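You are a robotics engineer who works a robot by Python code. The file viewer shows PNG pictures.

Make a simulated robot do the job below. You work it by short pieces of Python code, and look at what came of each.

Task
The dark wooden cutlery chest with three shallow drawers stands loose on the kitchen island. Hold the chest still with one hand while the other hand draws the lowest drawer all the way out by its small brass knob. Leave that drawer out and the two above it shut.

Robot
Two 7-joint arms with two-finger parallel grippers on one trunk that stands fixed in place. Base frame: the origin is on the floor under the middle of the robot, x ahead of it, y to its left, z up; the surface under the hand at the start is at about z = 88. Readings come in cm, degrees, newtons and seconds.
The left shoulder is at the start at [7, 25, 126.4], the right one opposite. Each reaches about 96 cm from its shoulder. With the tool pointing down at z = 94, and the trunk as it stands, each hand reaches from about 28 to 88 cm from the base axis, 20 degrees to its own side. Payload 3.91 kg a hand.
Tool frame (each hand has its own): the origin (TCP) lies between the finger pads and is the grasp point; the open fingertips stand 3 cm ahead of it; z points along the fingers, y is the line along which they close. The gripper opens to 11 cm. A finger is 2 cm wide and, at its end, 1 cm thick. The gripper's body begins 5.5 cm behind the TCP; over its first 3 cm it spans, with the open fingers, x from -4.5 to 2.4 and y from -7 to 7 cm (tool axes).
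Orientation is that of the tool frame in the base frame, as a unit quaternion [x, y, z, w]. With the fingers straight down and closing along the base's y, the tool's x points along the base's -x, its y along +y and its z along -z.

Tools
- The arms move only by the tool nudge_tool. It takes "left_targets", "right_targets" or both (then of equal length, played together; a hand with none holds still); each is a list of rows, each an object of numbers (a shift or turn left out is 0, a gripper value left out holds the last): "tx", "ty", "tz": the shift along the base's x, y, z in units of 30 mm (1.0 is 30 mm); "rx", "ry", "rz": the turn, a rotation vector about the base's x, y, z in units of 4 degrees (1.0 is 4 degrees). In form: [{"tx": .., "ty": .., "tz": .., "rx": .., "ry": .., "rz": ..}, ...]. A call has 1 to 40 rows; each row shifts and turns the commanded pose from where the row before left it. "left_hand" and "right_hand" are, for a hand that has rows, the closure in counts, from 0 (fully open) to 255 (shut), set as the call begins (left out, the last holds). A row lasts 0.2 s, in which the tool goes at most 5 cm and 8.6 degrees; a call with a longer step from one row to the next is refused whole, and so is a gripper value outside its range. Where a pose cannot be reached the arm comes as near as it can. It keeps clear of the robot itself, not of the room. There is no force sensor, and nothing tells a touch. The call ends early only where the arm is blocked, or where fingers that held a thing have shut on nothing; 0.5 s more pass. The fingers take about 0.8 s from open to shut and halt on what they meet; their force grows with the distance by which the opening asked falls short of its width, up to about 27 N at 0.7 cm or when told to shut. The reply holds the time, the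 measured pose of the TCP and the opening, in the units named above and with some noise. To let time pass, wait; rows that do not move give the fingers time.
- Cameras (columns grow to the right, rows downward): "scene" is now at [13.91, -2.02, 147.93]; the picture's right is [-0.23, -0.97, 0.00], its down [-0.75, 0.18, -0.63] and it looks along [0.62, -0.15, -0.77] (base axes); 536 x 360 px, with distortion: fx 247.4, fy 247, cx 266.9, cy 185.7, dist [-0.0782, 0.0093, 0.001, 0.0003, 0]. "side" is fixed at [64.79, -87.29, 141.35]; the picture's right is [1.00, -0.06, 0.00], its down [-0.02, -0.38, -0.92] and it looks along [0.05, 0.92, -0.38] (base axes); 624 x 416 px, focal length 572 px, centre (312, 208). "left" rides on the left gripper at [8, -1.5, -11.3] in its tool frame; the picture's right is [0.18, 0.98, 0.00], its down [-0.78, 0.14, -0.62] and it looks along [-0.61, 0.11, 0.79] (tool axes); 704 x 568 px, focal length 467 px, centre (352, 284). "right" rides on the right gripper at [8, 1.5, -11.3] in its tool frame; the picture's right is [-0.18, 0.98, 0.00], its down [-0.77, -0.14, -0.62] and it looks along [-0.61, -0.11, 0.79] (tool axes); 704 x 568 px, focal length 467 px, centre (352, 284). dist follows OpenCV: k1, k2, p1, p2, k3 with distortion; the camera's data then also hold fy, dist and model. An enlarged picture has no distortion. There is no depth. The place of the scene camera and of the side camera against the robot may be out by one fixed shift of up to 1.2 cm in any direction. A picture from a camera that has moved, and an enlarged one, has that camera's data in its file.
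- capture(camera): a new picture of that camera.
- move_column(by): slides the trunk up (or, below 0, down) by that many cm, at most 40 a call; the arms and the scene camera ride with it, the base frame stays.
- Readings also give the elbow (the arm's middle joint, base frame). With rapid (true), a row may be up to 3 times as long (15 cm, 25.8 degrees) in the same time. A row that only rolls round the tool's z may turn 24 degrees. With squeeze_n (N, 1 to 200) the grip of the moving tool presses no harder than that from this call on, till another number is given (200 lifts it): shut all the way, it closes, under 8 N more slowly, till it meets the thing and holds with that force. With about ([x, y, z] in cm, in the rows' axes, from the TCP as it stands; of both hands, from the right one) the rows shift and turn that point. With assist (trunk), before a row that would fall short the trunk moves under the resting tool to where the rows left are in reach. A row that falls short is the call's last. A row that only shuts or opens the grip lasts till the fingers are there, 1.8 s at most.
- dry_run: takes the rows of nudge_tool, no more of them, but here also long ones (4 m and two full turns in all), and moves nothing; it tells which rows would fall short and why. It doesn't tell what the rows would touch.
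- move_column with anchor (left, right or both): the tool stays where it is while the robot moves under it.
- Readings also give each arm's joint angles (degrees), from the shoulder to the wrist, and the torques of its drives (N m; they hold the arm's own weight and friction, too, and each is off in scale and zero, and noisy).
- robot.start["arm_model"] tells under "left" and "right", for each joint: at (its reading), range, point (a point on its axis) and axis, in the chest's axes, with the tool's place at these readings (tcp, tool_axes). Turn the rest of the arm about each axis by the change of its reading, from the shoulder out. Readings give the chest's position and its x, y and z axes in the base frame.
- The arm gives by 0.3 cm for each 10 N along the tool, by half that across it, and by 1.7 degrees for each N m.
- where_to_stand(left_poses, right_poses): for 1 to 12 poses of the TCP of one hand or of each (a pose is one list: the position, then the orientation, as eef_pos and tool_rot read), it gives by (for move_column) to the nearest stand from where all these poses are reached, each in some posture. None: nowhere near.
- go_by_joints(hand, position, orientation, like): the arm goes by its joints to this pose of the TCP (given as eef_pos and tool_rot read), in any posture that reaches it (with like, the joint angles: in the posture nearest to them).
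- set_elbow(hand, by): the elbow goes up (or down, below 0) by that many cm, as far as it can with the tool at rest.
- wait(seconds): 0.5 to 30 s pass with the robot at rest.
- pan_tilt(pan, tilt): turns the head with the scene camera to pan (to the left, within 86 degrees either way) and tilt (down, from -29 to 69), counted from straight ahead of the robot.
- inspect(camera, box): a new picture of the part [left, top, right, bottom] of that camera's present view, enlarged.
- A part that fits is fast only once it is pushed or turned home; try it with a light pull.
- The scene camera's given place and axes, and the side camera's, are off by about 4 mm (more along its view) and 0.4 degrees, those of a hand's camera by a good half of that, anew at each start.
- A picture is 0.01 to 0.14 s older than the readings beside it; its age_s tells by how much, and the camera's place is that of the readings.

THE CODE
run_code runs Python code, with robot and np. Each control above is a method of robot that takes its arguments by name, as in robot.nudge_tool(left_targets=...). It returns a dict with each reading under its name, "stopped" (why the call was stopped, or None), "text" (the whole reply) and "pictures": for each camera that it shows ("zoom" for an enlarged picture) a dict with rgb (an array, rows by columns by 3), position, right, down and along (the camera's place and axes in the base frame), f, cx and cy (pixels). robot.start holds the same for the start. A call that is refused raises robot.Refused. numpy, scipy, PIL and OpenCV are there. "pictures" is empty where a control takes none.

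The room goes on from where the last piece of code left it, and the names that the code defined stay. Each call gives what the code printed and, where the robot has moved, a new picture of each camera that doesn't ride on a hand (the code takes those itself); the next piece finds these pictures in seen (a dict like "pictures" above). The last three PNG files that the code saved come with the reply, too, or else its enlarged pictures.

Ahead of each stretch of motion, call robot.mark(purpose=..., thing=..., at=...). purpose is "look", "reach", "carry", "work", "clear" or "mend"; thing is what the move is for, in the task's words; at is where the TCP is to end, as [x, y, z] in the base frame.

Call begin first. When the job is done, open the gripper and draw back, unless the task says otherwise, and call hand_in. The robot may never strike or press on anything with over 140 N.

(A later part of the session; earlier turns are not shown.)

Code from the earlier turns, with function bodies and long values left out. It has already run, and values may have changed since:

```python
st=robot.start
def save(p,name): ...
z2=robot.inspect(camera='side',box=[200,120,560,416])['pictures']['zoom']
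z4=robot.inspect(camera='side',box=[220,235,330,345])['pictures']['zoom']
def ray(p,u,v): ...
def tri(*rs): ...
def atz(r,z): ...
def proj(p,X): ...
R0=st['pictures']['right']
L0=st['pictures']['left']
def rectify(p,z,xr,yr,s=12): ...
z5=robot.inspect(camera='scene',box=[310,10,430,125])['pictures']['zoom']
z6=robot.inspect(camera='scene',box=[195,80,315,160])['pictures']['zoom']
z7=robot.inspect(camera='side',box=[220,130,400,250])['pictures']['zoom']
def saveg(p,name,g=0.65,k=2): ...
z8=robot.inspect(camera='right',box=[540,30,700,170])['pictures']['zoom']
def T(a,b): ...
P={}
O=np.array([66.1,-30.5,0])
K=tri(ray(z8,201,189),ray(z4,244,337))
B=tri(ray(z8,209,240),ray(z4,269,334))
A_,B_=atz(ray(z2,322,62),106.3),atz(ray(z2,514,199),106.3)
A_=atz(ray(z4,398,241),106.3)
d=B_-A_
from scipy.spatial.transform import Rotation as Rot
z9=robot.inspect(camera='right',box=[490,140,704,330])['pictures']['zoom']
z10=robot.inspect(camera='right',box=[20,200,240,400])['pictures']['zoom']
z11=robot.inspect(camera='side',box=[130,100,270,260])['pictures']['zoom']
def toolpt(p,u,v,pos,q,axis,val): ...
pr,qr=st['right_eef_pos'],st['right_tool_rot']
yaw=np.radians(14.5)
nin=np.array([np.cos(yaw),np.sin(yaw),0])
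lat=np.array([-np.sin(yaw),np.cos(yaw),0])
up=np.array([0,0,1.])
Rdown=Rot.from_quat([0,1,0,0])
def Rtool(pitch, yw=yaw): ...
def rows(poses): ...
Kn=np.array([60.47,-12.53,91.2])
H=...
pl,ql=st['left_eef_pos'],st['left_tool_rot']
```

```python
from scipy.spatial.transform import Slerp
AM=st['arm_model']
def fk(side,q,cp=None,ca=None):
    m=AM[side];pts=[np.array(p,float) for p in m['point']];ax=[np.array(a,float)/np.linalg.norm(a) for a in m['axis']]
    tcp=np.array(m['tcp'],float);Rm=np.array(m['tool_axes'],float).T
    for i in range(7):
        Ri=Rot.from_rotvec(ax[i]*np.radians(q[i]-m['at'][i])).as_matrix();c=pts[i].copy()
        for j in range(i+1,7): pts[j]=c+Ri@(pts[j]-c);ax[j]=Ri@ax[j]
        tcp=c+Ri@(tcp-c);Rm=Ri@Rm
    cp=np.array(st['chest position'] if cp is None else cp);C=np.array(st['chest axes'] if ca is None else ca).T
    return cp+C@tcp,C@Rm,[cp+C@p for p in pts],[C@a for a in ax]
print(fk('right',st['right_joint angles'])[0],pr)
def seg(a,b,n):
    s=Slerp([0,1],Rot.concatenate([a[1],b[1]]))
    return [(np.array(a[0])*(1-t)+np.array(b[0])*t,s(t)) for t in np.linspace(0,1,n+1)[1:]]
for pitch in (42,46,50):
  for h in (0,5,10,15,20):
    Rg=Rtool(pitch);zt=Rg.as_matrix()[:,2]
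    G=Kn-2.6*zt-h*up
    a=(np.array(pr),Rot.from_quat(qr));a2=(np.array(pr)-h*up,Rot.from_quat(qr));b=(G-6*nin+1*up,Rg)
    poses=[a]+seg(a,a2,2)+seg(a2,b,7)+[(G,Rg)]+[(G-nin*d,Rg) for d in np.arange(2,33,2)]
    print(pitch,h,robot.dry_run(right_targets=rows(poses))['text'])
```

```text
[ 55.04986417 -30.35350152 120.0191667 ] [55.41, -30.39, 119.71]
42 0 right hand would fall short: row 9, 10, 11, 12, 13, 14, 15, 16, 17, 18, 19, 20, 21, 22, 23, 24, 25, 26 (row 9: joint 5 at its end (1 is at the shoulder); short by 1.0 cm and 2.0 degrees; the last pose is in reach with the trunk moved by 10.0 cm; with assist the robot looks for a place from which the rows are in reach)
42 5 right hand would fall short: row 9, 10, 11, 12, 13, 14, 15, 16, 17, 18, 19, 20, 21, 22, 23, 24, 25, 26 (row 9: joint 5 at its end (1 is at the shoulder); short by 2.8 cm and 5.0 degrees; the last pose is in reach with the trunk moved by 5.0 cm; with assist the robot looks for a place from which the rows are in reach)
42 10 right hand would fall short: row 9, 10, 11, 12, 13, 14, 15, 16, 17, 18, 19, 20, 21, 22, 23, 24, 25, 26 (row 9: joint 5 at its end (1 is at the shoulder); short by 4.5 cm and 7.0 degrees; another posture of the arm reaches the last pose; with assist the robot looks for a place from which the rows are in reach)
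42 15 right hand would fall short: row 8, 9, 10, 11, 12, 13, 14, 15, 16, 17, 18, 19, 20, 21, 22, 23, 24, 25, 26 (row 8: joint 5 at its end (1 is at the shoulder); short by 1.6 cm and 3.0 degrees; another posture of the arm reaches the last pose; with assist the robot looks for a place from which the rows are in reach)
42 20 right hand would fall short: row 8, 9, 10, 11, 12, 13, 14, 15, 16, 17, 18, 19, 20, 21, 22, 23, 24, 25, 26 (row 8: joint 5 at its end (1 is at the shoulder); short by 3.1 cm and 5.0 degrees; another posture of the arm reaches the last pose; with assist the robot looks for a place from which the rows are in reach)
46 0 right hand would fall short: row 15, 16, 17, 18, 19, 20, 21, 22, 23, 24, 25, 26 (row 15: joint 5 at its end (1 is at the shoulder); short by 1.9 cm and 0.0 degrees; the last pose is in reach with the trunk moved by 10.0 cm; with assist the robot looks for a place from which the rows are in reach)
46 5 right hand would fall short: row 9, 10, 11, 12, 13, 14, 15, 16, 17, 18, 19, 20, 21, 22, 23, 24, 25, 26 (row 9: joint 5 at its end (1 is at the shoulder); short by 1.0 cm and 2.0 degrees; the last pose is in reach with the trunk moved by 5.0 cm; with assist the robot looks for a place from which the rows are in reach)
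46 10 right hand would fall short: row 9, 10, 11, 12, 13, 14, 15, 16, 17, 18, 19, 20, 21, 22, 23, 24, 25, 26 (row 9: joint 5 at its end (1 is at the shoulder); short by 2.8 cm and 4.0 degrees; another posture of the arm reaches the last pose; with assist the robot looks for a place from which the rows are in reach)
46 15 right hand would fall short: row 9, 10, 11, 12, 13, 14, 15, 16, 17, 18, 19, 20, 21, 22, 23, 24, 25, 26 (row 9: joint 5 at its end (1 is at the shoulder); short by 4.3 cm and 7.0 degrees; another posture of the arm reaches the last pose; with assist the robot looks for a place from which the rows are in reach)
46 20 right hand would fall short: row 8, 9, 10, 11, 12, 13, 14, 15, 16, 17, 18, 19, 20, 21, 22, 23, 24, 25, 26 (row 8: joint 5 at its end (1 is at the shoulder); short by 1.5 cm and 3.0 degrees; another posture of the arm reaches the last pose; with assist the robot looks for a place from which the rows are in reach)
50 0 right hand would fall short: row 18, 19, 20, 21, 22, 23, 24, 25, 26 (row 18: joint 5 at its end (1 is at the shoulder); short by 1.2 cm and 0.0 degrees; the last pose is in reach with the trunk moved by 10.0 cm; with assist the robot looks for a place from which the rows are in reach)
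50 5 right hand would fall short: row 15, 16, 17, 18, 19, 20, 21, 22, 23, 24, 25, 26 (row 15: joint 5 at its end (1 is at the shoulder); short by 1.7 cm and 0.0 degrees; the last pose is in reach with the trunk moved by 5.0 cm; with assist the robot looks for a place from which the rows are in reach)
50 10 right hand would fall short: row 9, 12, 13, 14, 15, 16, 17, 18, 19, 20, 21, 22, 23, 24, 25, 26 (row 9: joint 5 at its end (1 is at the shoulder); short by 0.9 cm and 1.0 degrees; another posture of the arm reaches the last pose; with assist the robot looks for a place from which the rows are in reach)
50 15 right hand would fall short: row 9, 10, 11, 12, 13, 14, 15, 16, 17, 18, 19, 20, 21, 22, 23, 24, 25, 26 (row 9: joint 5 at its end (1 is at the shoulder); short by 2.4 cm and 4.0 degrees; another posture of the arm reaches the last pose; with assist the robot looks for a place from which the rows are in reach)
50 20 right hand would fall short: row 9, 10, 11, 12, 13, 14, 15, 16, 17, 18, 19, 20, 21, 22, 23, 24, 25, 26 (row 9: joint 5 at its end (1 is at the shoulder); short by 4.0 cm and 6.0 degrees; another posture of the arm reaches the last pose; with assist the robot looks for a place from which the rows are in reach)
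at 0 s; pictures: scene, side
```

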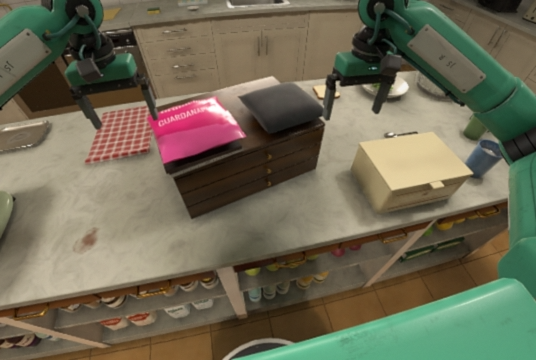

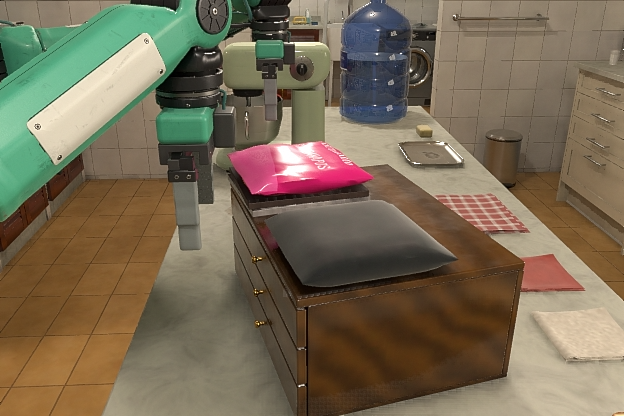

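```python
from scipy.optimize import least_squares
def rodr(a,t):
    K=np.array([[0,-a[2],a[1]],[a[2],0,-a[0]],[-a[1],a[0],0]]);return np.eye(3)+np.sin(t)*K+(1-np.cos(t))*K@K
MM={s:dict(p=np.array(AM[s]['point'],float),a=np.array(AM[s]['axis'],float)/np.linalg.norm(AM[s]['axis'],axis=1)[:,None],at=np.array(AM[s]['at']),t=np.array(AM[s]['tcp']),R=np.array(AM[s]['tool_axes']).T,rg=np.array(AM[s]['range'])) for s in AM}
CP=np.array(st['chest position']);CA=np.array(st['chest axes']).T
def fk(side,q,h=0):
    m=MM[side];R=CA.copy();t=CP+h*up;pts=[];ax=[]
    for i in range(7):
        pts.append(R@m['p'][i]+t);ax.append(R@m['a'][i])
        Ri=rodr(m['a'][i],np.radians(q[i]-m['at'][i]));t=t+R@(m['p'][i]-Ri@m['p'][i]);R=R@Ri
    return R@m['t']+t,R@m['R'],pts,ax
def ik(side,p,Rr,q0,h=0,q3=None):
    Rm=Rr.as_matrix()
    def f(q):
        a,b,_,_=fk(side,q,h);return np.r_[a-p,30*(b-Rm).ravel(),(q[2]-q3) if q3 is not None else 0,1e-3*(q-q0)]
    s=least_squares(f,np.array(q0,float));return s.x,np.linalg.norm(s.fun[:12])
np.set_printoptions(suppress=True,linewidth=200,precision=2)
Rg=Rtool(45);zt=Rg.as_matrix()[:,2];G=Kn-2.6*zt
for h in (0,10,18):
  for d in (0,12,20,27):
    q=np.array([50,40,-50,110,-150,60,-130.])
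    for q3 in (-80,-60,-40,-20,0,20):
        q,e=ik('right',G-d*nin,Rg,q,h,q3)
        print(h,d,q.round(0),round(e,2),fk('right',q,h)[2][3].round(0))
```

```text
0 0 [  54.   43.  -80.  116. -160.   66. -113.] 0.0 [ 32. -51. 109.]
0 0 [  38.   38.  -60.  116. -162.   70. -128.] 0.0 [ 28. -48. 101.]
0 0 [  23.   28.  -40.  116. -167.   75. -146.] 0.0 [ 23. -42.  94.]
0 0 [  11.    8.  -20.  116. -175.   79. -170.] 0.0 [ 17. -30.  88.]
0 0 [   6.  -20.   -0.  116. -186.   79. -201.] 0.0 [ 13. -11.  89.]
0 0 [  11.  -44.   20.  116. -194.   74. -228.] 0.0 [15.  2. 98.]
0 12 [  45.   52.  -80.  134. -170.   72. -108.] 0.0 [ 26. -55. 108.]
0 12 [  27.   48.  -60.  134. -171.   74. -121.] 0.0 [ 21. -54. 102.]
0 12 [  10.   38.  -40.  134. -172.   77. -139.] 0.0 [ 14. -48.  95.]
0 12 [  -4.   16.  -20.  134. -176.   80. -166.] 0.0 [  6. -35.  88.]
0 12 [ -10.  -21.   -0.  134. -182.   81. -207.] 0.0 [  2. -11.  89.]
0 12 [  -4.  -51.   20.  134. -187.   78. -240.] 0.0 [  7.   5. 100.]
0 20 [  35.   58.  -80.  144. -180.   75. -106.] 0.0 [ 20. -58. 108.]
0 20 [  17.   54.  -60.  144. -179.   75. -118.] 0.0 [ 15. -57. 103.]
0 20 [  -1.   45.  -40.  144. -179.   75. -134.] 0.0 [  8. -52.  97.]
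0 20 [ -16.   23.  -20.  144. -178.   76. -162.] 0.0 [ -1. -40.  90.]
0 20 [ -23.  -19.   -0.  144. -177.   78. -208.] 0.0 [ -6. -12.  91.]
0 20 [ -16.  -52.   20.  144. -178.   80. -245.] 0.0 [  2.   6. 102.]
0 27 [  23.   63.  -80.  151. -192.   76. -104.] 0.0 [ 15. -60. 108.]
0 27 [   4.   60.  -60.  151. -190.   74. -114.] 0.0 [ 10. -59. 105.]
0 27 [ -14.   51.  -40.  151. -188.   72. -129.] 0.0 [  3. -56. 101.]
0 27 [ -29.   31.  -20.  151. -183.   69. -155.] 0.0 [ -8. -45.  95.]
0 27 [ -37.  -13.   -0.  151. -172.   72. -206.] 0.0 [-15. -16.  94.]
0 27 [ -29.  -50.   20.  151. -167.   80. -247.] 0.0 [ -4.   5. 103.]
10 0 [  44.   40.  -80.  106. -171.   57. -112.] 0.0 [ 30. -49. 114.]
10 0 [  29.   35.  -60.  106. -171.   59. -128.] 0.0 [ 24. -47. 107.]
10 0 [  15.   25.  -40.  106. -173.   61. -147.] 0.0 [ 18. -41. 101.]
10 0 [   5.    8.  -20.  106. -177.   63. -172.] 0.0 [ 12. -30.  97.]
10 0 [   1.  -16.   -0.  106. -182.   64. -200.] 0.0 [ 10. -14.  98.]
10 0 [   5.  -37.   20.  106. -186.   62. -226.] 0.0 [ 12.  -2. 104.]
10 12 [  34.   49.  -80.  122. -182.   63. -106.] 0.0 [ 23. -54. 113.]
10 12 [  17.   45.  -60.  122. -181.   62. -121.] 0.0 [ 17. -52. 108.]
10 12 [   1.   35.  -40.  122. -180.   62. -140.] 0.0 [  9. -47. 103.]
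10 12 [ -11.   15.  -20.  122. -179.   62. -168.] 0.0 [  1. -35.  98.]
10 12 [ -16.  -15.   -0.  122. -177.   63. -205.] 0.0 [ -2. -15.  99.]
10 12 [ -11.  -41.   20.  122. -177.   65. -237.] 0.0 [  3.   1. 106.]
10 20 [  24.   55.  -80.  131. -192.   65. -103.] 0.0 [ 17. -57. 114.]
10 20 [   7.   51.  -60.  131. -190.   62. -116.] 0.0 [ 11. -55. 110.]
10 20 [ -10.   41.  -40.  131. -188.   60. -134.] 0.0 [  3. -50. 106.]
10 20 [ -23.   21.  -20.  131. -182.   58. -163.] 0.0 [ -6. -39. 101.]
10 20 [ -29.  -12.   -0.  131. -173.   60. -206.] 0.0 [-10. -17. 101.]
10 20 [ -23.  -42.   20.  131. -168.   66. -242.] 0.0 [ -3.   1. 108.]
10 27 [  14.   59.  -80.  136. -203.   65. -100.] 0.0 [ 13. -58. 115.]
10 27 [  -4.   56.  -60.  136. -201.   61. -111.] 0.0 [  6. -57. 113.]
10 27 [ -21.   47.  -40.  136. -197.   57. -127.] 0.0 [ -1. -54. 110.]
10 27 [ -35.   28.  -20.  136. -187.   52. -156.] 0.0 [-12. -43. 106.]
10 27 [ -41.   -8.   -0.  136. -168.   53. -205.] 0.0 [-17. -20. 105.]
10 27 [ -35.  -40.   20.  136. -158.   64. -245.] 0.0 [ -9.   0. 110.]
18 0 [  38.   36.  -80.   95. -178.   49. -110.] 0.0 [ 28. -47. 118.]
18 0 [  24.   32.  -60.   95. -178.   50. -127.] 0.0 [ 22. -44. 113.]
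18 0 [  12.   22.  -40.   95. -178.   50. -147.] 0.0 [ 16. -39. 108.]
18 0 [   3.    7.  -20.   95. -178.   51. -172.] 0.0 [ 11. -29. 105.]
18 0 [  -1.  -13.   -0.   95. -179.   52. -200.] 0.0 [  9. -16. 105.]
18 0 [   3.  -31.   20.   95. -180.   52. -226.] 0.0 [ 11.  -5. 110.]
18 12 [  27.   45.  -80.  111. -190.   55. -103.] 0.0 [ 21. -52. 118.]
18 12 [  12.   41.  -60.  111. -188.   53. -119.] 0.0 [ 15. -50. 114.]
18 12 [  -2.   31.  -40.  111. -185.   51. -140.] 0.0 [  7. -45. 110.]
18 12 [ -13.   14.  -20.  111. -180.   49. -168.] 0.0 [ -0. -34. 106.]
18 12 [ -18.  -12.   -0.  111. -174.   51. -204.] 0.0 [ -3. -17. 106.]
18 12 [ -13.  -35.   20.  111. -170.   54. -236.] 0.0 [  1.  -3. 112.]
18 20 [  19.   51.  -80.  119. -199.   57.  -99.] 0.0 [ 16. -55. 119.]
18 20 [   2.   47.  -60.  119. -198.   53. -113.] 0.0 [  9. -53. 116.]
18 20 [ -13.   37.  -40.  119. -193.   49. -133.] 0.0 [  1. -48. 112.]
18 20 [ -25.   19.  -20.  119. -184.   45. -164.] 0.0 [ -7. -37. 109.]
18 20 [ -29.   -9.   -0.  119. -170.   47. -206.] 0.0 [-11. -19. 109.]
18 20 [ -25.  -35.   20.  119. -162.   54. -242.] 0.0 [ -5.  -3. 113.]
18 27 [  10.   55.  -80.  124. -209.   58.  -95.] 0.0 [ 12. -57. 120.]
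18 27 [  -7.   51.  -60.  124. -207.   53. -107.] 0.0 [  5. -55. 118.]
18 27 [ -22.   42.  -40.  124. -203.   46. -125.] 0.0 [ -3. -51. 116.]
18 27 [ -35.   24.  -20.  124. -190.   40. -157.] 0.0 [-12. -41. 113.]
18 27 [ -40.   -5.   -0.  124. -165.   41. -207.] 0.0 [-17. -21. 113.]
18 27 [ -35.  -33.   20.  124. -152.   53. -246.] 0.0 [-11.  -4. 116.]
at 0 s; pictures: none, as the robot has not moved
```

```python
def Rroll(pitch,phi): return Rot.from_rotvec(nin*np.radians(phi))*Rtool(pitch)
def margin(side,q): rg=MM[side]['rg'];return np.minimum(q-rg[:,0],rg[:,1]-q)
import time;t0=time.time()
for pitch in (45,52):
 for phi in (-20,0,20,35,50):
  Rg=Rroll(pitch,phi);zt=Rg.as_matrix()[:,2];G=Kn-2.6*zt
  for h in (0,6,12):
    out=[]
    for d in (22,28):
      best=None
      q=np.array([30,60,-90,140,-170,70,-110.])
      for q3 in (-100,-80,-60,-40,-20):
        q,e=ik('right',G-d*nin,Rg,q,h,q3)
        m=margin('right',q).min()
        if e<.05 and(best is None or m>best[0]):best=(round(m),q.round(0))
      out.append(best)
    print(pitch,phi,h,zt,out)
print(time.time()-t0)
```

```text
45 -20 0 [ 0.75 -0.06 -0.66] [(-24, array([  47.,   48., -100.,  144., -188.,  100., -109.])), (-36, array([  36.,   51., -100.,  150., -200.,  103., -111.]))]
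45 -20 6 [ 0.75 -0.06 -0.66] [(-31, array([  40.,   48., -100.,  137., -195.,   93., -107.])), (-42, array([  30.,   51., -100.,  141., -206.,   95., -108.]))]
45 -20 12 [ 0.75 -0.06 -0.66] [(-36, array([  35.,   47., -100.,  128., -200.,   87., -105.])), (-45, array([  26.,   50., -100.,  132., -209.,   89., -105.]))]
45 0 0 [ 0.68  0.18 -0.71] [(-15, array([ -19.,   25.,  -20.,  146., -179.,   75., -160.])), (-20, array([ -31.,   32.,  -20.,  151., -184.,   68., -154.]))]
45 0 6 [ 0.68  0.18 -0.71] [(-17, array([ -24.,   24.,  -20.,  138., -181.,   63., -161.])), (-23, array([ -35.,   31.,  -20.,  143., -187.,   57., -154.]))]
45 0 12 [ 0.68  0.18 -0.71] [(-20, array([ -27.,   22.,  -20.,  130., -184.,   53., -161.])), (-25, array([ -37.,   28.,  -20.,  134., -189.,   48., -155.]))]
45 20 0 [ 0.62  0.41 -0.66] [(0, array([ -18.,   45.,  -20.,  144., -159.,   57., -137.])), (-6, array([ -30.,   56.,  -20.,  149., -170.,   48., -125.]))]
45 20 6 [ 0.62  0.41 -0.66] [(3, array([ -22.,   40.,  -20.,  136., -161.,   49., -143.])), (-7, array([ -33.,   48.,  -20.,  140., -171.,   41., -133.]))]
45 20 12 [ 0.62  0.41 -0.66] [(3, array([ -25.,   35.,  -20.,  127., -161.,   41., -150.])), (-5, array([ -35.,   42.,  -20.,  131., -169.,   34., -142.]))]
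45 35 0 [ 0.58  0.57 -0.58] [(4, array([ -19.,   55.,  -20.,  140., -148.,   38., -128.])), (-4, array([ -32.,   67.,  -20.,  145., -168.,   28., -107.]))]
45 35 6 [ 0.58  0.57 -0.58] [(12, array([ -23.,   48.,  -20.,  132., -146.,   34., -140.])), (4, array([ -34.,   57.,  -20.,  136., -160.,   24., -125.]))]
45 35 12 [ 0.58  0.57 -0.58] [(19, array([ -24.,   41.,  -20.,  123., -140.,   30., -153.])), (16, array([ -34.,   48.,  -20.,  127., -148.,   21., -145.]))]
45 50 0 [ 0.55  0.7  -0.45] [(9, array([ -21.,   60.,  -20.,  135., -129.,   22., -133.])), (-5, array([ -34.,   72.,  -20.,  139., -169.,    9.,  -95.]))]
45 50 6 [ 0.55  0.7  -0.45] [(17, array([ -23.,   51.,  -20.,  127., -117.,   22., -154.])), (13, array([ -34.,   60.,  -20.,  131., -123.,   10., -149.]))]
45 50 12 [ 0.55  0.7  -0.45] [(-247, array([   4.,   63.,  -60.,  118., -411.,   -6.,  147.])), (-111, array([ -33.,   50.,  -20.,  121., -275.,  -14.,   -4.]))]
52 -20 0 [ 0.66 -0.11 -0.74] [(-12, array([  52.,   46., -100.,  144., -176.,  103., -106.])), (-23, array([  42.,   48., -100.,  150., -187.,  108., -109.]))]
52 -20 6 [ 0.66 -0.11 -0.74] [(-20, array([  44.,   46., -100.,  137., -184.,   97., -107.])), (-30, array([  35.,   49., -100.,  142., -194.,  100., -108.]))]
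52 -20 12 [ 0.66 -0.11 -0.74] [(-25, array([  39.,   45., -100.,  129., -189.,   91., -106.])), (-34, array([  30.,   48., -100.,  133., -198.,   93., -106.]))]
52 0 0 [ 0.6   0.15 -0.79] [(-6, array([  37.,   58.,  -80.,  146., -170.,   79., -107.])), (-14, array([ -25.,   30.,  -20.,  152., -178.,   81., -157.]))]
52 0 6 [ 0.6   0.15 -0.79] [(-13, array([ -20.,   22.,  -20.,  139., -177.,   75., -163.])), (-17, array([ -31.,   29.,  -20.,  144., -181.,   69., -158.]))]
52 0 12 [ 0.6   0.15 -0.79] [(-15, array([ -23.,   21.,  -20.,  131., -179.,   64., -164.])), (-19, array([ -33.,   27.,  -20.,  135., -183.,   59., -159.]))]
52 20 0 [ 0.53  0.42 -0.74] [(1, array([  20.,   67.,  -60.,  143., -160.,   52., -107.])), (-5, array([  -8.,   69.,  -40.,  149., -166.,   51., -111.]))]
52 20 6 [ 0.53  0.42 -0.74] [(8, array([ -18.,   40.,  -20.,  136., -154.,   58., -146.])), (3, array([ -29.,   49.,  -20.,  141., -160.,   50., -138.]))]
52 20 12 [ 0.53  0.42 -0.74] [(9, array([ -21.,   36.,  -20.,  128., -155.,   51., -153.])), (4, array([ -31.,   43.,  -20.,  133., -160.,   44., -146.]))]
52 35 0 [ 0.48  0.59 -0.65] [(5, array([ -14.,   56.,  -20.,  139., -136.,   45., -134.])), (0, array([ -10.,   77.,  -40.,  144., -163.,   28., -101.]))]
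52 35 6 [ 0.48  0.59 -0.65] [(12, array([ -18.,   49.,  -20.,  132., -136.,   42., -145.])), (7, array([ -29.,   59.,  -20.,  137., -144.,   31., -135.]))]
52 35 12 [ 0.48  0.59 -0.65] [(18, array([  -8.,   57.,  -40.,  123., -146.,   27., -131.])), (16, array([ -30.,   50.,  -20.,  128., -138.,   29., -151.]))]
52 50 0 [ 0.44  0.74 -0.51] [(11, array([  16.,   75.,  -60.,  133., -139.,   12., -110.])), (6, array([ -29.,   74.,  -20.,  138., -125.,   13., -133.]))]
52 50 6 [ 0.44  0.74 -0.51] [(18, array([  -6.,   65.,  -40.,  126., -115.,   15., -144.])), (14, array([ -16.,   72.,  -40.,  130., -132.,    6., -131.]))]
52 50 12 [ 0.44  0.74 -0.51] [(-478, array([  -8.,   58.,  -40.,  117., -642.,  -15.,  375.])), (-275, array([  -1.,   69.,  -60.,  121., -439.,   -2.,  175.]))]
2.6439969539642334
at 0 s; pictures: none, as the robot has not moved
```

```python
for pitch in (45,50):
 for phi in (30,35,42):
  for h in (0,6,12):
    Rg=Rroll(pitch,phi);zt=Rg.as_matrix()[:,2]
    G=Kn-2.6*zt-h*up
    a=(np.array(pr),Rot.from_quat(qr));a2=(np.array(pr)-h*up,Rot.from_quat(qr));b=(G-6*nin+1*up,Rg)
    poses=[a]+seg(a,a2,2)+seg(a2,b,7)+[(G,Rg)]+[(G-nin*d,Rg) for d in np.arange(2,35,2)]
    print(pitch,phi,h,robot.dry_run(right_targets=rows(poses))['text'][:260])
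```

```text
45 30 0 right hand would fall short: row 23, 24, 25, 26, 27 (row 23: joint 4, 5 at its end (1 is at the shoulder); short by 1.4 cm and 0.0 degrees; the last pose is in reach with the trunk moved by 5.0 cm; with assist the robot looks for a place from which the rows ar
45 30 6 every row is in reach
45 30 12 every row is in reach
45 35 0 right hand would fall short: row 24, 25, 26, 27 (row 24: joint 4, 5 at its end (1 is at the shoulder); short by 1.4 cm and 0.0 degrees; the last pose is in reach with the trunk moved by 5.0 cm; with assist the robot looks for a place from which the rows are in
45 35 6 every row is in reach
45 35 12 every row is in reach
45 42 0 right hand would fall short: row 26, 27 (row 26: joint 4 at its end (1 is at the shoulder); short by 1.6 cm and 0.0 degrees; the last pose is in reach with the trunk moved by 5.0 cm; with assist the robot looks for a place from which the rows are in reach)
45 42 6 every row is in reach
45 42 12 every row is in reach
50 30 0 right hand would fall short: row 23, 24, 25, 26, 27 (row 23: joint 4, 5 at its end (1 is at the shoulder); short by 1.1 cm and 0.0 degrees; the last pose is in reach with the trunk moved by 5.0 cm; with assist the robot looks for a place from which the rows ar
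50 30 6 every row is in reach
50 30 12 every row is in reach
50 35 0 right hand would fall short: row 24, 25, 26, 27 (row 24: joint 4, 5 at its end (1 is at the shoulder); short by 1.1 cm and 0.0 degrees; the last pose is in reach with the trunk moved by 5.0 cm; with assist the robot looks for a place from which the rows are in
50 35 6 every row is in reach
50 35 12 every row is in reach
50 42 0 right hand would fall short: row 26, 27 (row 26: joint 4, 5 at its end (1 is at the shoulder); short by 1.1 cm and 0.0 degrees; the last pose is in reach with the trunk moved by 5.0 cm; with assist the robot looks for a place from which the rows are in reach)
50 42 6 every row is in reach
50 42 12 every row is in reach
at 0 s; pictures: scene, side
```

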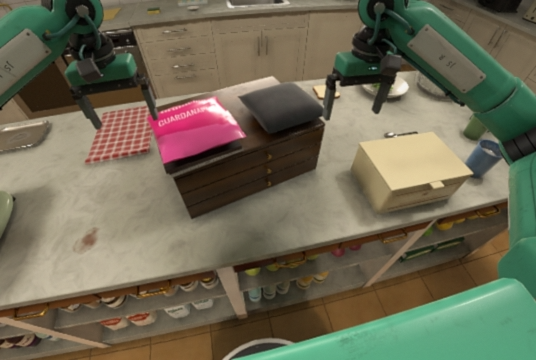

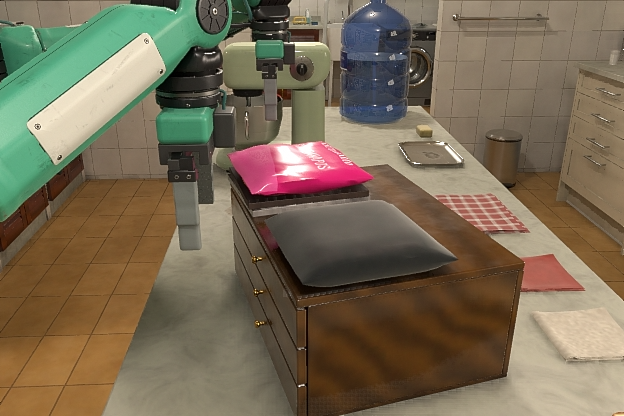

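```python
print('pack top',T((205,396),(378,245)))
robot.mark(purpose='reach',thing='lowest drawer knob of the cutlery chest',at=list(map(float,pr)))
r=robot.move_column(by=8,anchor='both');print(r['text'])
def pose(r,s): return (np.array(r[s+'_eef_pos']),Rot.from_quat(r[s+'_tool_rot']))
def ease(a,b,n):
    s=Slerp([0,1],Rot.concatenate([a[1],b[1]]));ts=(1-np.cos(np.linspace(0,np.pi,n+1)[1:]))/2
    return [(np.array(a[0])*(1-t)+np.array(b[0])*t,s(min(t,1))) for t in ts]
Rg=Rroll(45,30);Mg=Rg.as_matrix()
kt=np.array([-0.42,0,2.42])  # knob centre in tool frame
G=Kn-Mg@kt
O=np.array([66.2,-30.4,0]);H=O+8*nin+21.1*lat
aL,aR=pose(r,'left'),pose(r,'right')
pL=[aL]+ease(aL,(H+118.5*up,Rtool(90)),13);pR=[aR]+ease(aR,(G-4*nin+0.5*up,Rg),13)
print(G,H)
print(robot.dry_run(left_targets=rows(pL+[(H+108*up,Rtool(90))]))['text'])
print(robot.dry_run(right_targets=rows(pR+[(G-nin*d,Rg) for d in np.arange(0,35,2)]))['text'])
```

```text
pack top (array([ 63.41,  -1.46, 112.81]), [0.35, 0.35])
time_s: 1.9
left_eef_pos: [62.85, 18.06, 120.48]
left_tool_rot: [-0.001, 1.0, 0.001, -0.001]
left_grip_width: 11.02
left_joint angles: [85.8, 36.1, -76.0, 93.0, -92.9, 101.6, -123.8]
left_joint torques: [35.37, -0.58, 8.8, -0.61, 0.11, 0.46, 0.01]
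left_elbow: [40.14, 46.86, 132.49]
right_eef_pos: [55.4, -30.38, 119.6]
right_tool_rot: [-0.001, 1.0, 0.0, -0.001]
right_grip_width: 10.99
right_joint angles: [72.8, 54.2, -60.7, 108.3, -95.1, 107.4, -129.3]
right_joint torques: [19.71, 4.55, 9.54, -0.05, -0.09, 0.2, -0.07]
right_elbow: [31.11, -56.46, 128.08]
trunk travel left (down, up): [-77.9, 16.1]
chest position: [0.62, -0.03, 134.43]
chest axes: [[1.0, 0.0, -0.0042], [0.0, 1.0, 0.0005], [0.0042, -0.0005, 1.0]]
head pan, tilt: [-13.3, 50.4]
[ 58.7  -13.72  92.42] [68.66 -7.97  0.  ]
every row is in reach
every row is in reach
at 2 s; pictures: scene, side
```

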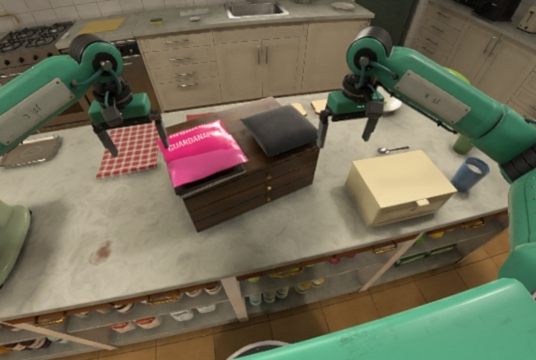

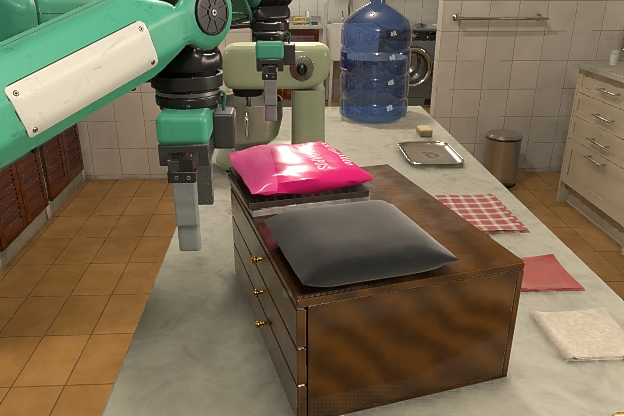

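```python
pR=[aR]+ease(aR,(G-4*nin+1.2*up,Rg),13)
robot.mark(purpose='reach',thing='top of the cutlery chest (left hand) and brass knob of the lowest drawer (right hand)',at=[float(v) for v in pR[-1][0]])
r=robot.nudge_tool(left_targets=rows(pL),right_targets=rows(pR),left_hand=255,right_hand=190);print(r['text'])
cmdL,cmdR=pL[-1],pR[-1]
print(cmdL[0],cmdL[1].as_quat(),cmdR[0],cmdR[1].as_quat())
L1=robot.capture(camera='left')['pictures']['left'];R1=robot.capture(camera='right')['pictures']['right']
saveg(L1,'l1.png',k=1,g=.8);saveg(R1,'r1.png',k=1,g=.7)
```

```text
time_s: 5.7
left_eef_pos: [68.52, -8.11, 118.71]
left_tool_rot: [-0.124, 0.992, 0.001, 0.004]
left_grip_width: 0.01
left_joint angles: [88.1, -1.0, -80.1, 58.1, -97.4, 97.2, -107.4]
left_joint torques: [40.44, -1.82, 7.29, 0.27, 0.02, 0.31, -0.01]
left_elbow: [46.79, 22.1, 133.58]
right_eef_pos: [54.7, -14.63, 93.92]
right_tool_rot: [-0.013, 0.897, 0.285, 0.338]
right_grip_width: 2.74
right_joint angles: [29.9, 49.3, -63.0, 112.7, -154.1, 34.1, -112.3]
right_joint torques: [12.92, 8.74, 7.68, 5.78, -0.46, -0.6, -0.01]
right_elbow: [21.5, -54.07, 111.12]
left joints allow a turn about the tool's z of: [60.0, -280.0]
right joints allow a turn about the tool's z of: [240.0, -80.0]
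trunk travel left (down, up): [-77.9, 16.1]
chest position: [0.5, -0.18, 134.45]
chest axes: [[1.0, 0.0, -0.004], [0.0, 1.0, 0.0013], [0.004, -0.0013, 1.0]]
head pan, tilt: [-13.3, 50.4]
[ 68.66  -7.97 118.5 ] [-0.13  0.99 -0.    0.  ] [ 54.83 -14.72  93.62] [-0.01  0.9   0.28  0.34]
at 6 s; pictures: scene, side, l1.png, r1.png
```

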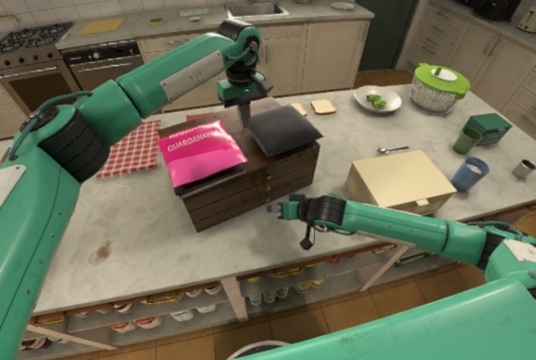

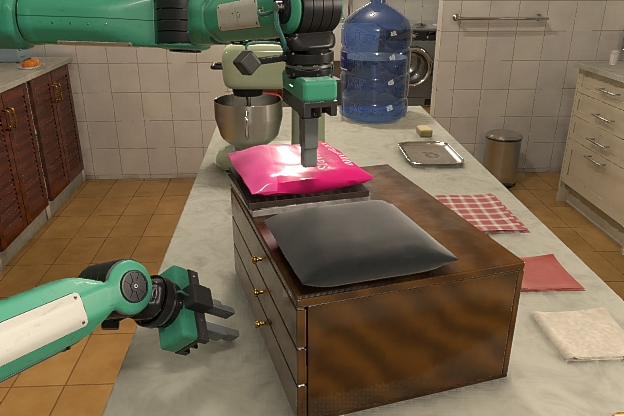

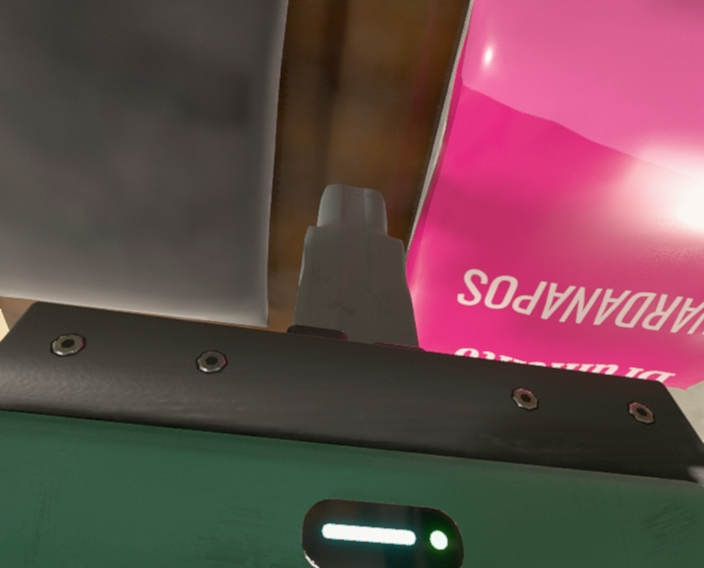

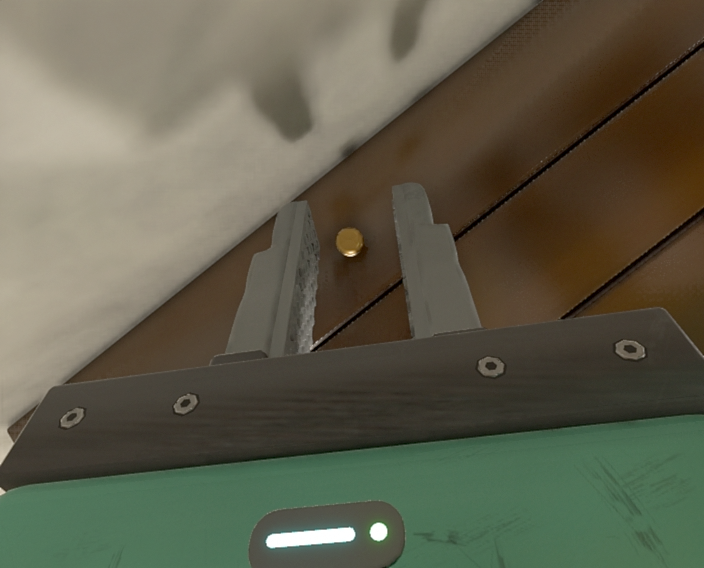

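```python
def cc(X): X=np.array(X);return np.array([(X-O)@nin,(X-O)@lat,X[2]])
for n,uv,z in [('cush',(289,0),108.7),('cush',(274,180),108.7),('cush',(268,322),108.7),('pack',(472,0),110.6),('pack',(436,165),110.6),('pack',(408,255),110.6)]:
    print(n,cc(atz(ray(L1,*uv),z)))
print('L tcp',cc(r['left_eef_pos']))
zr=robot.inspect(camera='right',box=[270,165,440,302])['pictures']['zoom'];saveg(zr,'zr.png',k=1)
zs=robot.inspect(camera='side',box=[190,285,294,355])['pictures']['zoom'];saveg(zs,'zs.png',k=2,g=.8)
zl=robot.inspect(camera='side',box=[262,110,366,180])['pictures']['zoom'];saveg(zl,'zl.png',k=2,g=.8)
r1=r
```

```text
cush [  2.64  17.65 108.7 ]
cush [ 10.48  17.61 108.7 ]
cush [ 20.21  17.9  108.7 ]
pack [  1.25  24.32 110.6 ]
pack [  7.55  24.82 110.6 ]
pack [ 12.49  24.78 110.6 ]
L tcp [  7.83  21.   118.71]
at 6 s; pictures: zr.png, zs.png, zl.png
```

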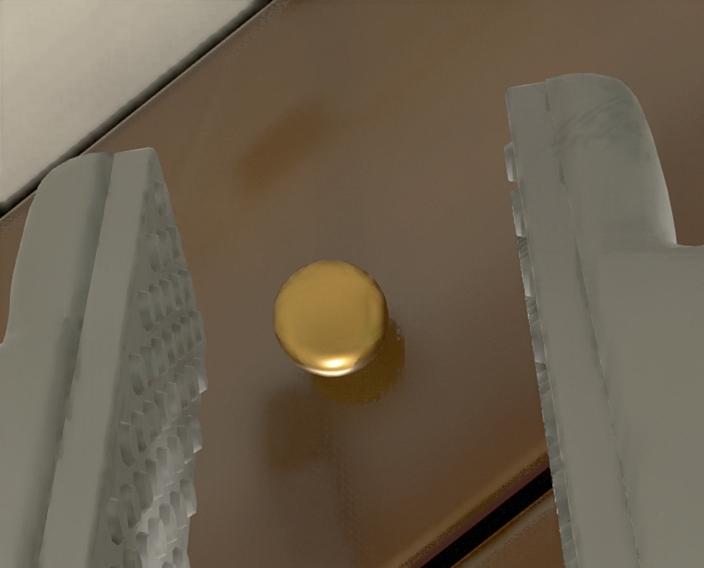

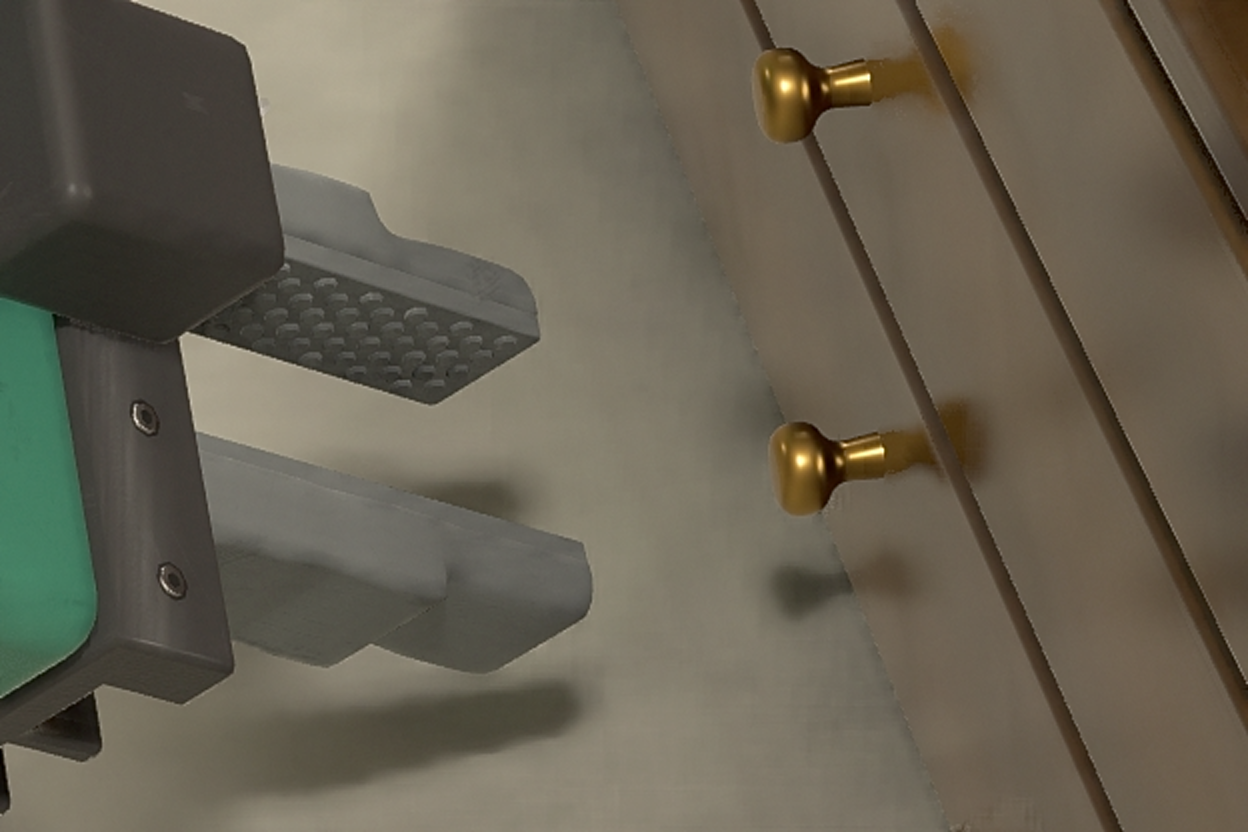

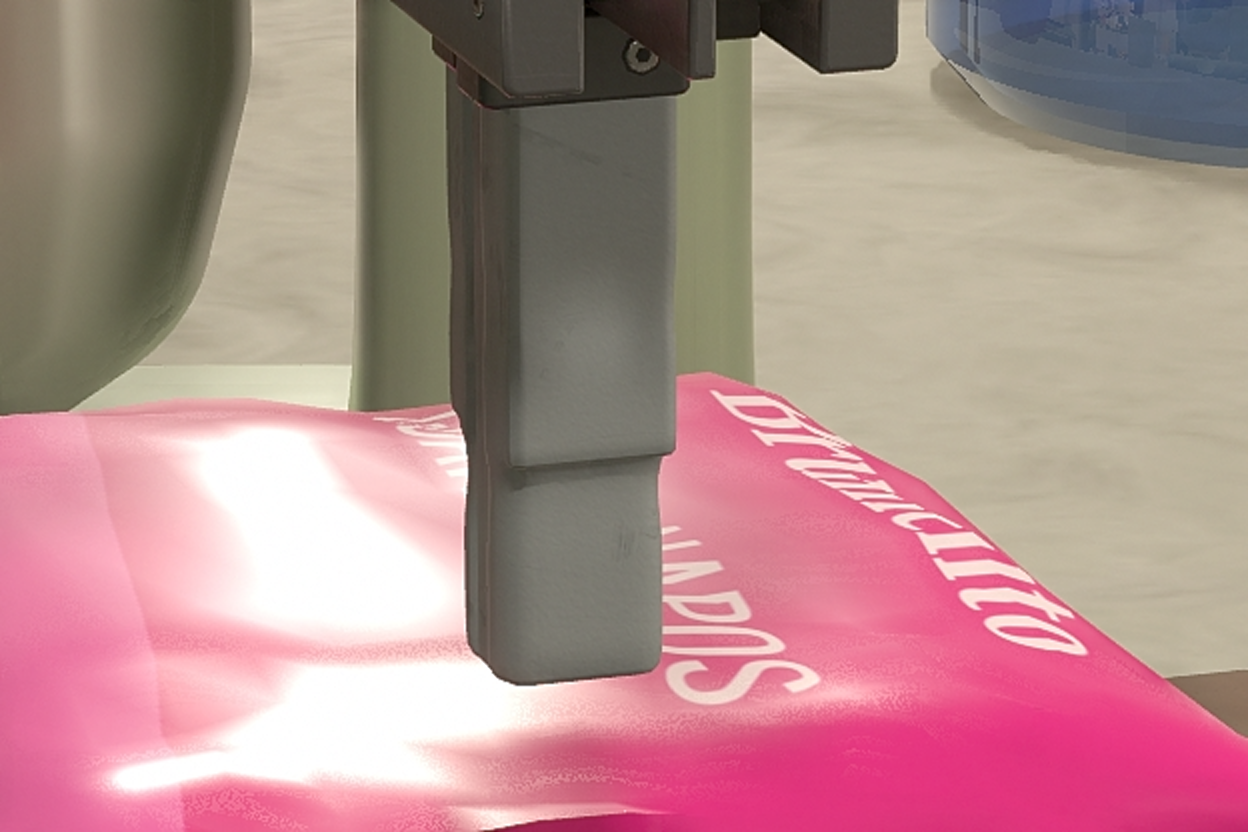

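```python
pR_,RR=pose(r1,'right');MR=RR.as_matrix();w=r1['right_grip_width']/2
W=lambda v:pR_+MR@np.array(v)
print('side pred',proj(zs,W([-1,w,3]))*2,proj(zs,W([1,w,3]))*2,proj(zs,W([-1,-w,3]))*2,'seen (541,340),(433,405),(584,544)')
print('hand pred',proj(zr,W([1,w,3])),proj(zr,W([1,-w,3])),proj(zr,W([-1,-w,3])),'seen (506,88),(154,147)')
ds=np.mean([np.array(s)/2-proj(zs,W(v)) for s,v in [((541,340),[-1,w,3]),((433,405),[1,w,3]),((584,544),[-1,-w,3])]],0)
dh=np.mean([np.array(s)-proj(zr,W(v)) for s,v in [((506,88),[1,w,3]),((154,147),[1,-w,3])]],0)
print(ds,dh,zs['f'],zr['f'])
for a,b in [(0,0),(1,0),(1,1)]:
    K=tri(ray(zs,*(np.array([803,468])/2-a*ds)),ray(zr,*(np.array([331,318])-b*dh)));print(K,cc(K[0]),MR.T@(K[0]-pR_))
print('hand-hand',tri(ray(z8,201,189),ray(zr,331,318)))
print('dia',114/zr['f']*((K[0]-zr['position'])@zr['along']),46.5/zs['f']*((K[0]-zs['position'])@zs['along']))
o,d=ray(zs,*(np.array([884,453])/2-ds));Bk=tri((o,d),(K[0],nin));print('base',Bk,cc(Bk[0]),'corner',cc(W([-1,0,3])))
pL_,RL=pose(r1,'left');print('left tip pred',proj(zl,pL_+RL.apply([0,-0.7,3]))*2,proj(zl,pL_+RL.apply([1,0,3]))*2)
```

```text
side pred [527.12 307.38] [414.27 377.61] [567.01 498.78] seen (541,340),(433,405),(584,544)
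hand pred [489.58  55.53] [156.36 111.87] [210.45 315.53] seen (506,88),(154,147)
[ 8.27 17.54] [ 7.03 33.8 ] 3396.2 1934.0
(array([ 60.48, -12.87,  91.69]), [0.28, 0.28]) [-1.15 18.4  91.69] [-2.79 -0.89  5.73]
(array([ 60.27, -12.81,  91.92]), [0.06, 0.06]) [-1.34 18.51 91.92] [-2.76 -0.68  5.5 ]
(array([ 60.24, -12.6 ,  91.67]), [0.03, 0.03]) [-1.31 18.73 91.67] [-2.55 -0.63  5.74]
hand-hand (array([ 60.27, -12.8 ,  91.97]), [0.02, 0.02])
dia 1.1793688448810757 1.2005684417878806
base (array([ 61.29, -12.32,  91.69]), [0.02, 0.02]) [-0.23 18.73 91.69] corner [-4.35 18.85 92.71]
left tip pred [567.36 636.59] [472.02 627.76]
at 6 s; pictures: none, as the robot has not moved
```

```python
Kn=np.array([60.25,-12.63,91.73])
G=Kn-Mg@kt
dR=G-pR_;print(dR)
tL=(cmdL[0]*[1,1,0]+109.1*up+0.1*lat,cmdL[1]);tR=(cmdR[0]+dR,cmdR[1])
robot.mark(purpose='reach',thing='top of the cutlery chest, to hold it still (left hand); brass knob of the lowest drawer (right hand)',at=[float(v) for v in G])
r=robot.nudge_tool(left_targets=rows([cmdL]+ease(cmdL,tL,9)),right_targets=rows([cmdR]+ease(cmdR,tR,9)));print(r['text'])
cmdL,cmdR=tL,tR;print(cmdL[0],cmdR[0],G)
zr=robot.inspect(camera='right',box=[250,165,460,335])['pictures']['zoom'];saveg(zr,'zr.png',k=1)
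zs=robot.inspect(camera='side',box=[190,285,294,355])['pictures']['zoom'];saveg(zs,'zs.png',k=2,g=.8)
L2=robot.capture(camera='left')['pictures']['left'];saveg(L2,'l2.png',k=1,g=.8)
```

```text
[ 3.78  0.81 -0.97]
time_s: 7.8
left_eef_pos: [68.45, -7.94, 109.82]
left_tool_rot: [-0.125, 0.992, 0.0, 0.003]
left_grip_width: 0.01
left_joint angles: [81.7, -0.8, -83.9, 57.7, -100.7, 90.5, -107.6]
left_joint torques: [31.85, -5.23, 4.98, 0.24, 0.48, 0.29, -0.05]
left_elbow: [46.67, 22.61, 129.08]
right_eef_pos: [58.49, -13.84, 92.98]
right_tool_rot: [-0.013, 0.897, 0.286, 0.337]
right_grip_width: 2.74
right_joint angles: [34.3, 45.7, -64.9, 105.8, -149.9, 32.3, -115.7]
right_joint torques: [15.52, 7.29, 7.83, 5.16, -0.32, -0.69, -0.06]
right_elbow: [24.37, -52.31, 110.91]
left joints allow a turn about the tool's z of: [60.0, -290.0]
right joints allow a turn about the tool's z of: [230.0, -80.0]
trunk travel left (down, up): [-77.9, 16.1]
chest position: [0.51, -0.19, 134.48]
chest axes: [[1.0, 0.0001, -0.0034], [-0.0001, 1.0, 0.0009], [0.0034, -0.0009, 1.0]]
head pan, tilt: [-13.3, 50.4]
[ 68.64  -7.87 109.1 ] [ 58.61 -13.91  92.66] [ 58.48 -13.82  92.95]
at 8 s; pictures: scene, side, zr.png, zs.png, l2.png
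```

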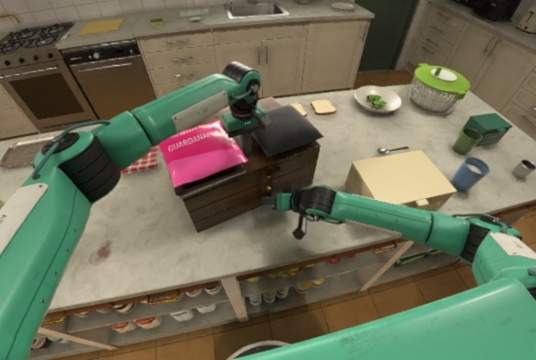

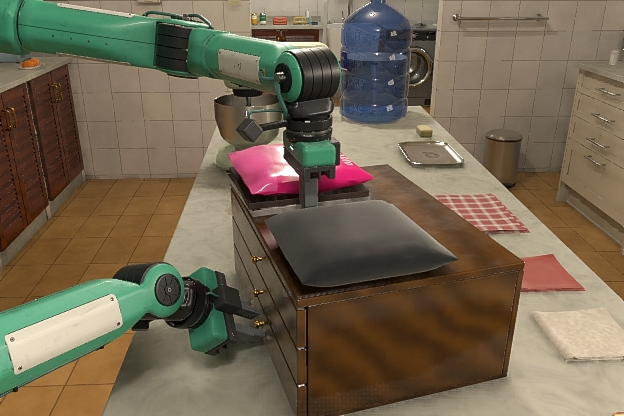

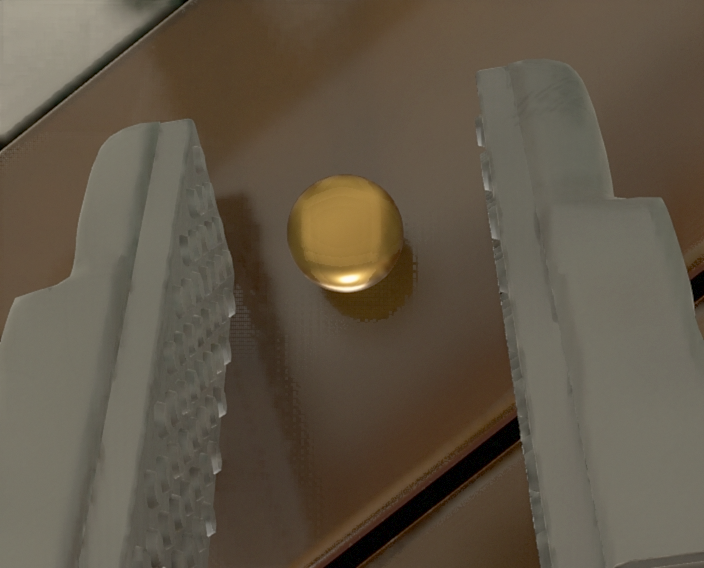

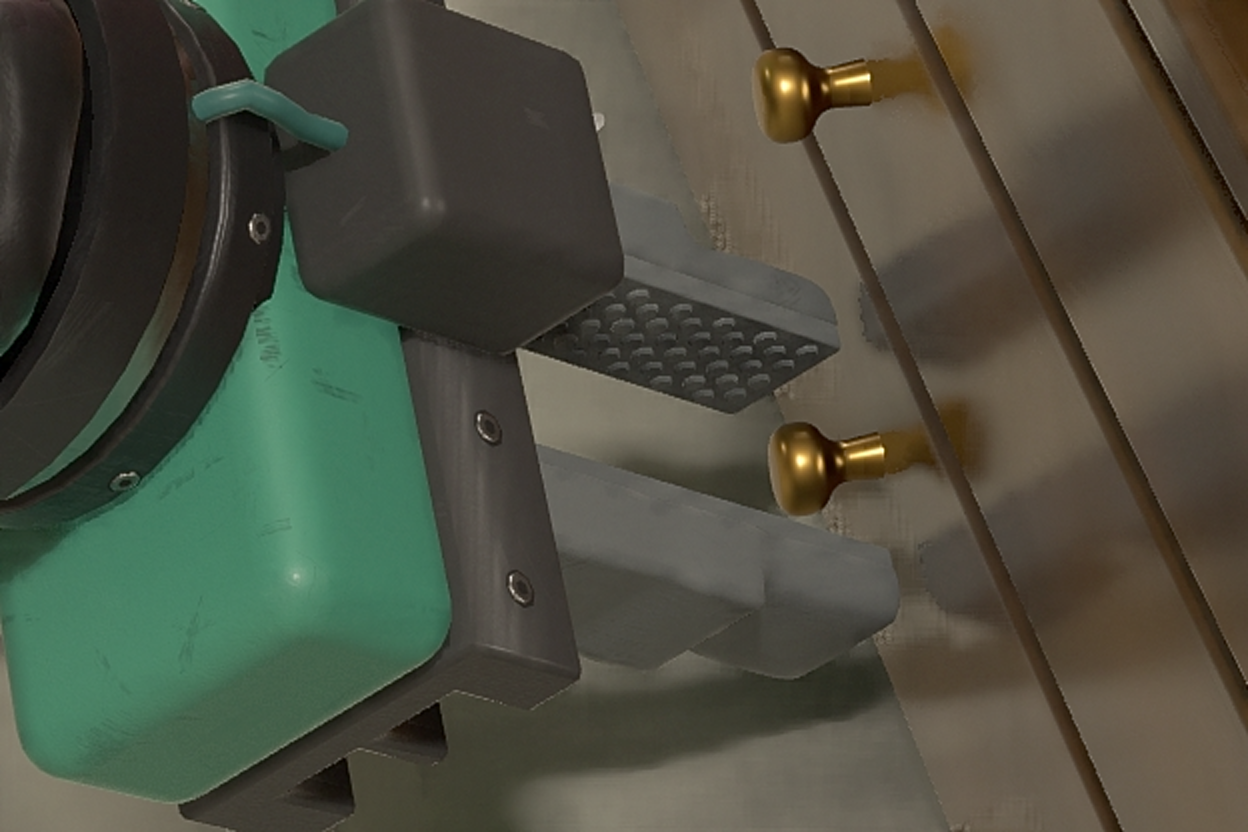

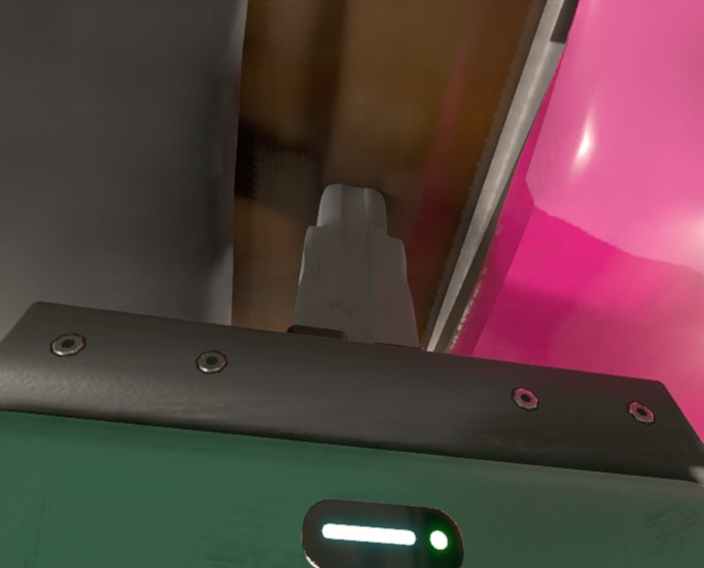

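```python
r2=r
tL=(cmdL[0]-0.4*up,cmdL[1])
robot.mark(purpose='work',thing='hold the cutlery chest still and pinch the brass knob of the lowest drawer',at=[float(v) for v in G])
r=robot.nudge_tool(left_targets=rows([cmdL]+ease(cmdL,tL,3)),right_targets=[dict(tx=0)]*3,right_hand=255);print(r['text'])
cmdL=tL;r3=r
zr=robot.inspect(camera='right',box=[250,165,460,335])['pictures']['zoom'];saveg(zr,'zr.png',k=1)
zs=robot.inspect(camera='side',box=[190,285,294,355])['pictures']['zoom'];saveg(zs,'zs.png',k=1,g=.8)
zr_grip=zr
```

```text
time_s: 8.9
left_eef_pos: [68.46, -7.93, 109.82]
left_tool_rot: [-0.125, 0.992, -0.001, 0.002]
left_grip_width: 0.01
left_joint angles: [81.7, -0.8, -83.9, 57.4, -100.6, 90.4, -107.9]
left_joint torques: [22.53, -4.13, 2.51, -0.66, 0.16, -0.09, -0.06]
left_elbow: [46.5, 22.52, 129.04]
right_eef_pos: [58.55, -13.95, 92.85]
right_tool_rot: [-0.014, 0.897, 0.286, 0.338]
right_grip_width: 1.16
right_joint angles: [34.2, 45.7, -65.0, 105.6, -149.8, 32.1, -115.8]
right_joint torques: [14.86, 6.86, 6.96, 5.76, -0.05, -0.76, -0.06]
right_elbow: [24.37, -52.31, 110.91]
left joints allow a turn about the tool's z of: [60.0, -290.0]
right joints allow a turn about the tool's z of: [230.0, -80.0]
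trunk travel left (down, up): [-77.9, 16.1]
chest position: [0.4, -0.18, 134.44]
chest axes: [[1.0, 0.0, -0.0026], [0.0, 1.0, 0.0011], [0.0026, -0.0011, 1.0]]
head pan, tilt: [-13.3, 50.4]
at 9 s; pictures: scene, side, zr.png, zs.png
```

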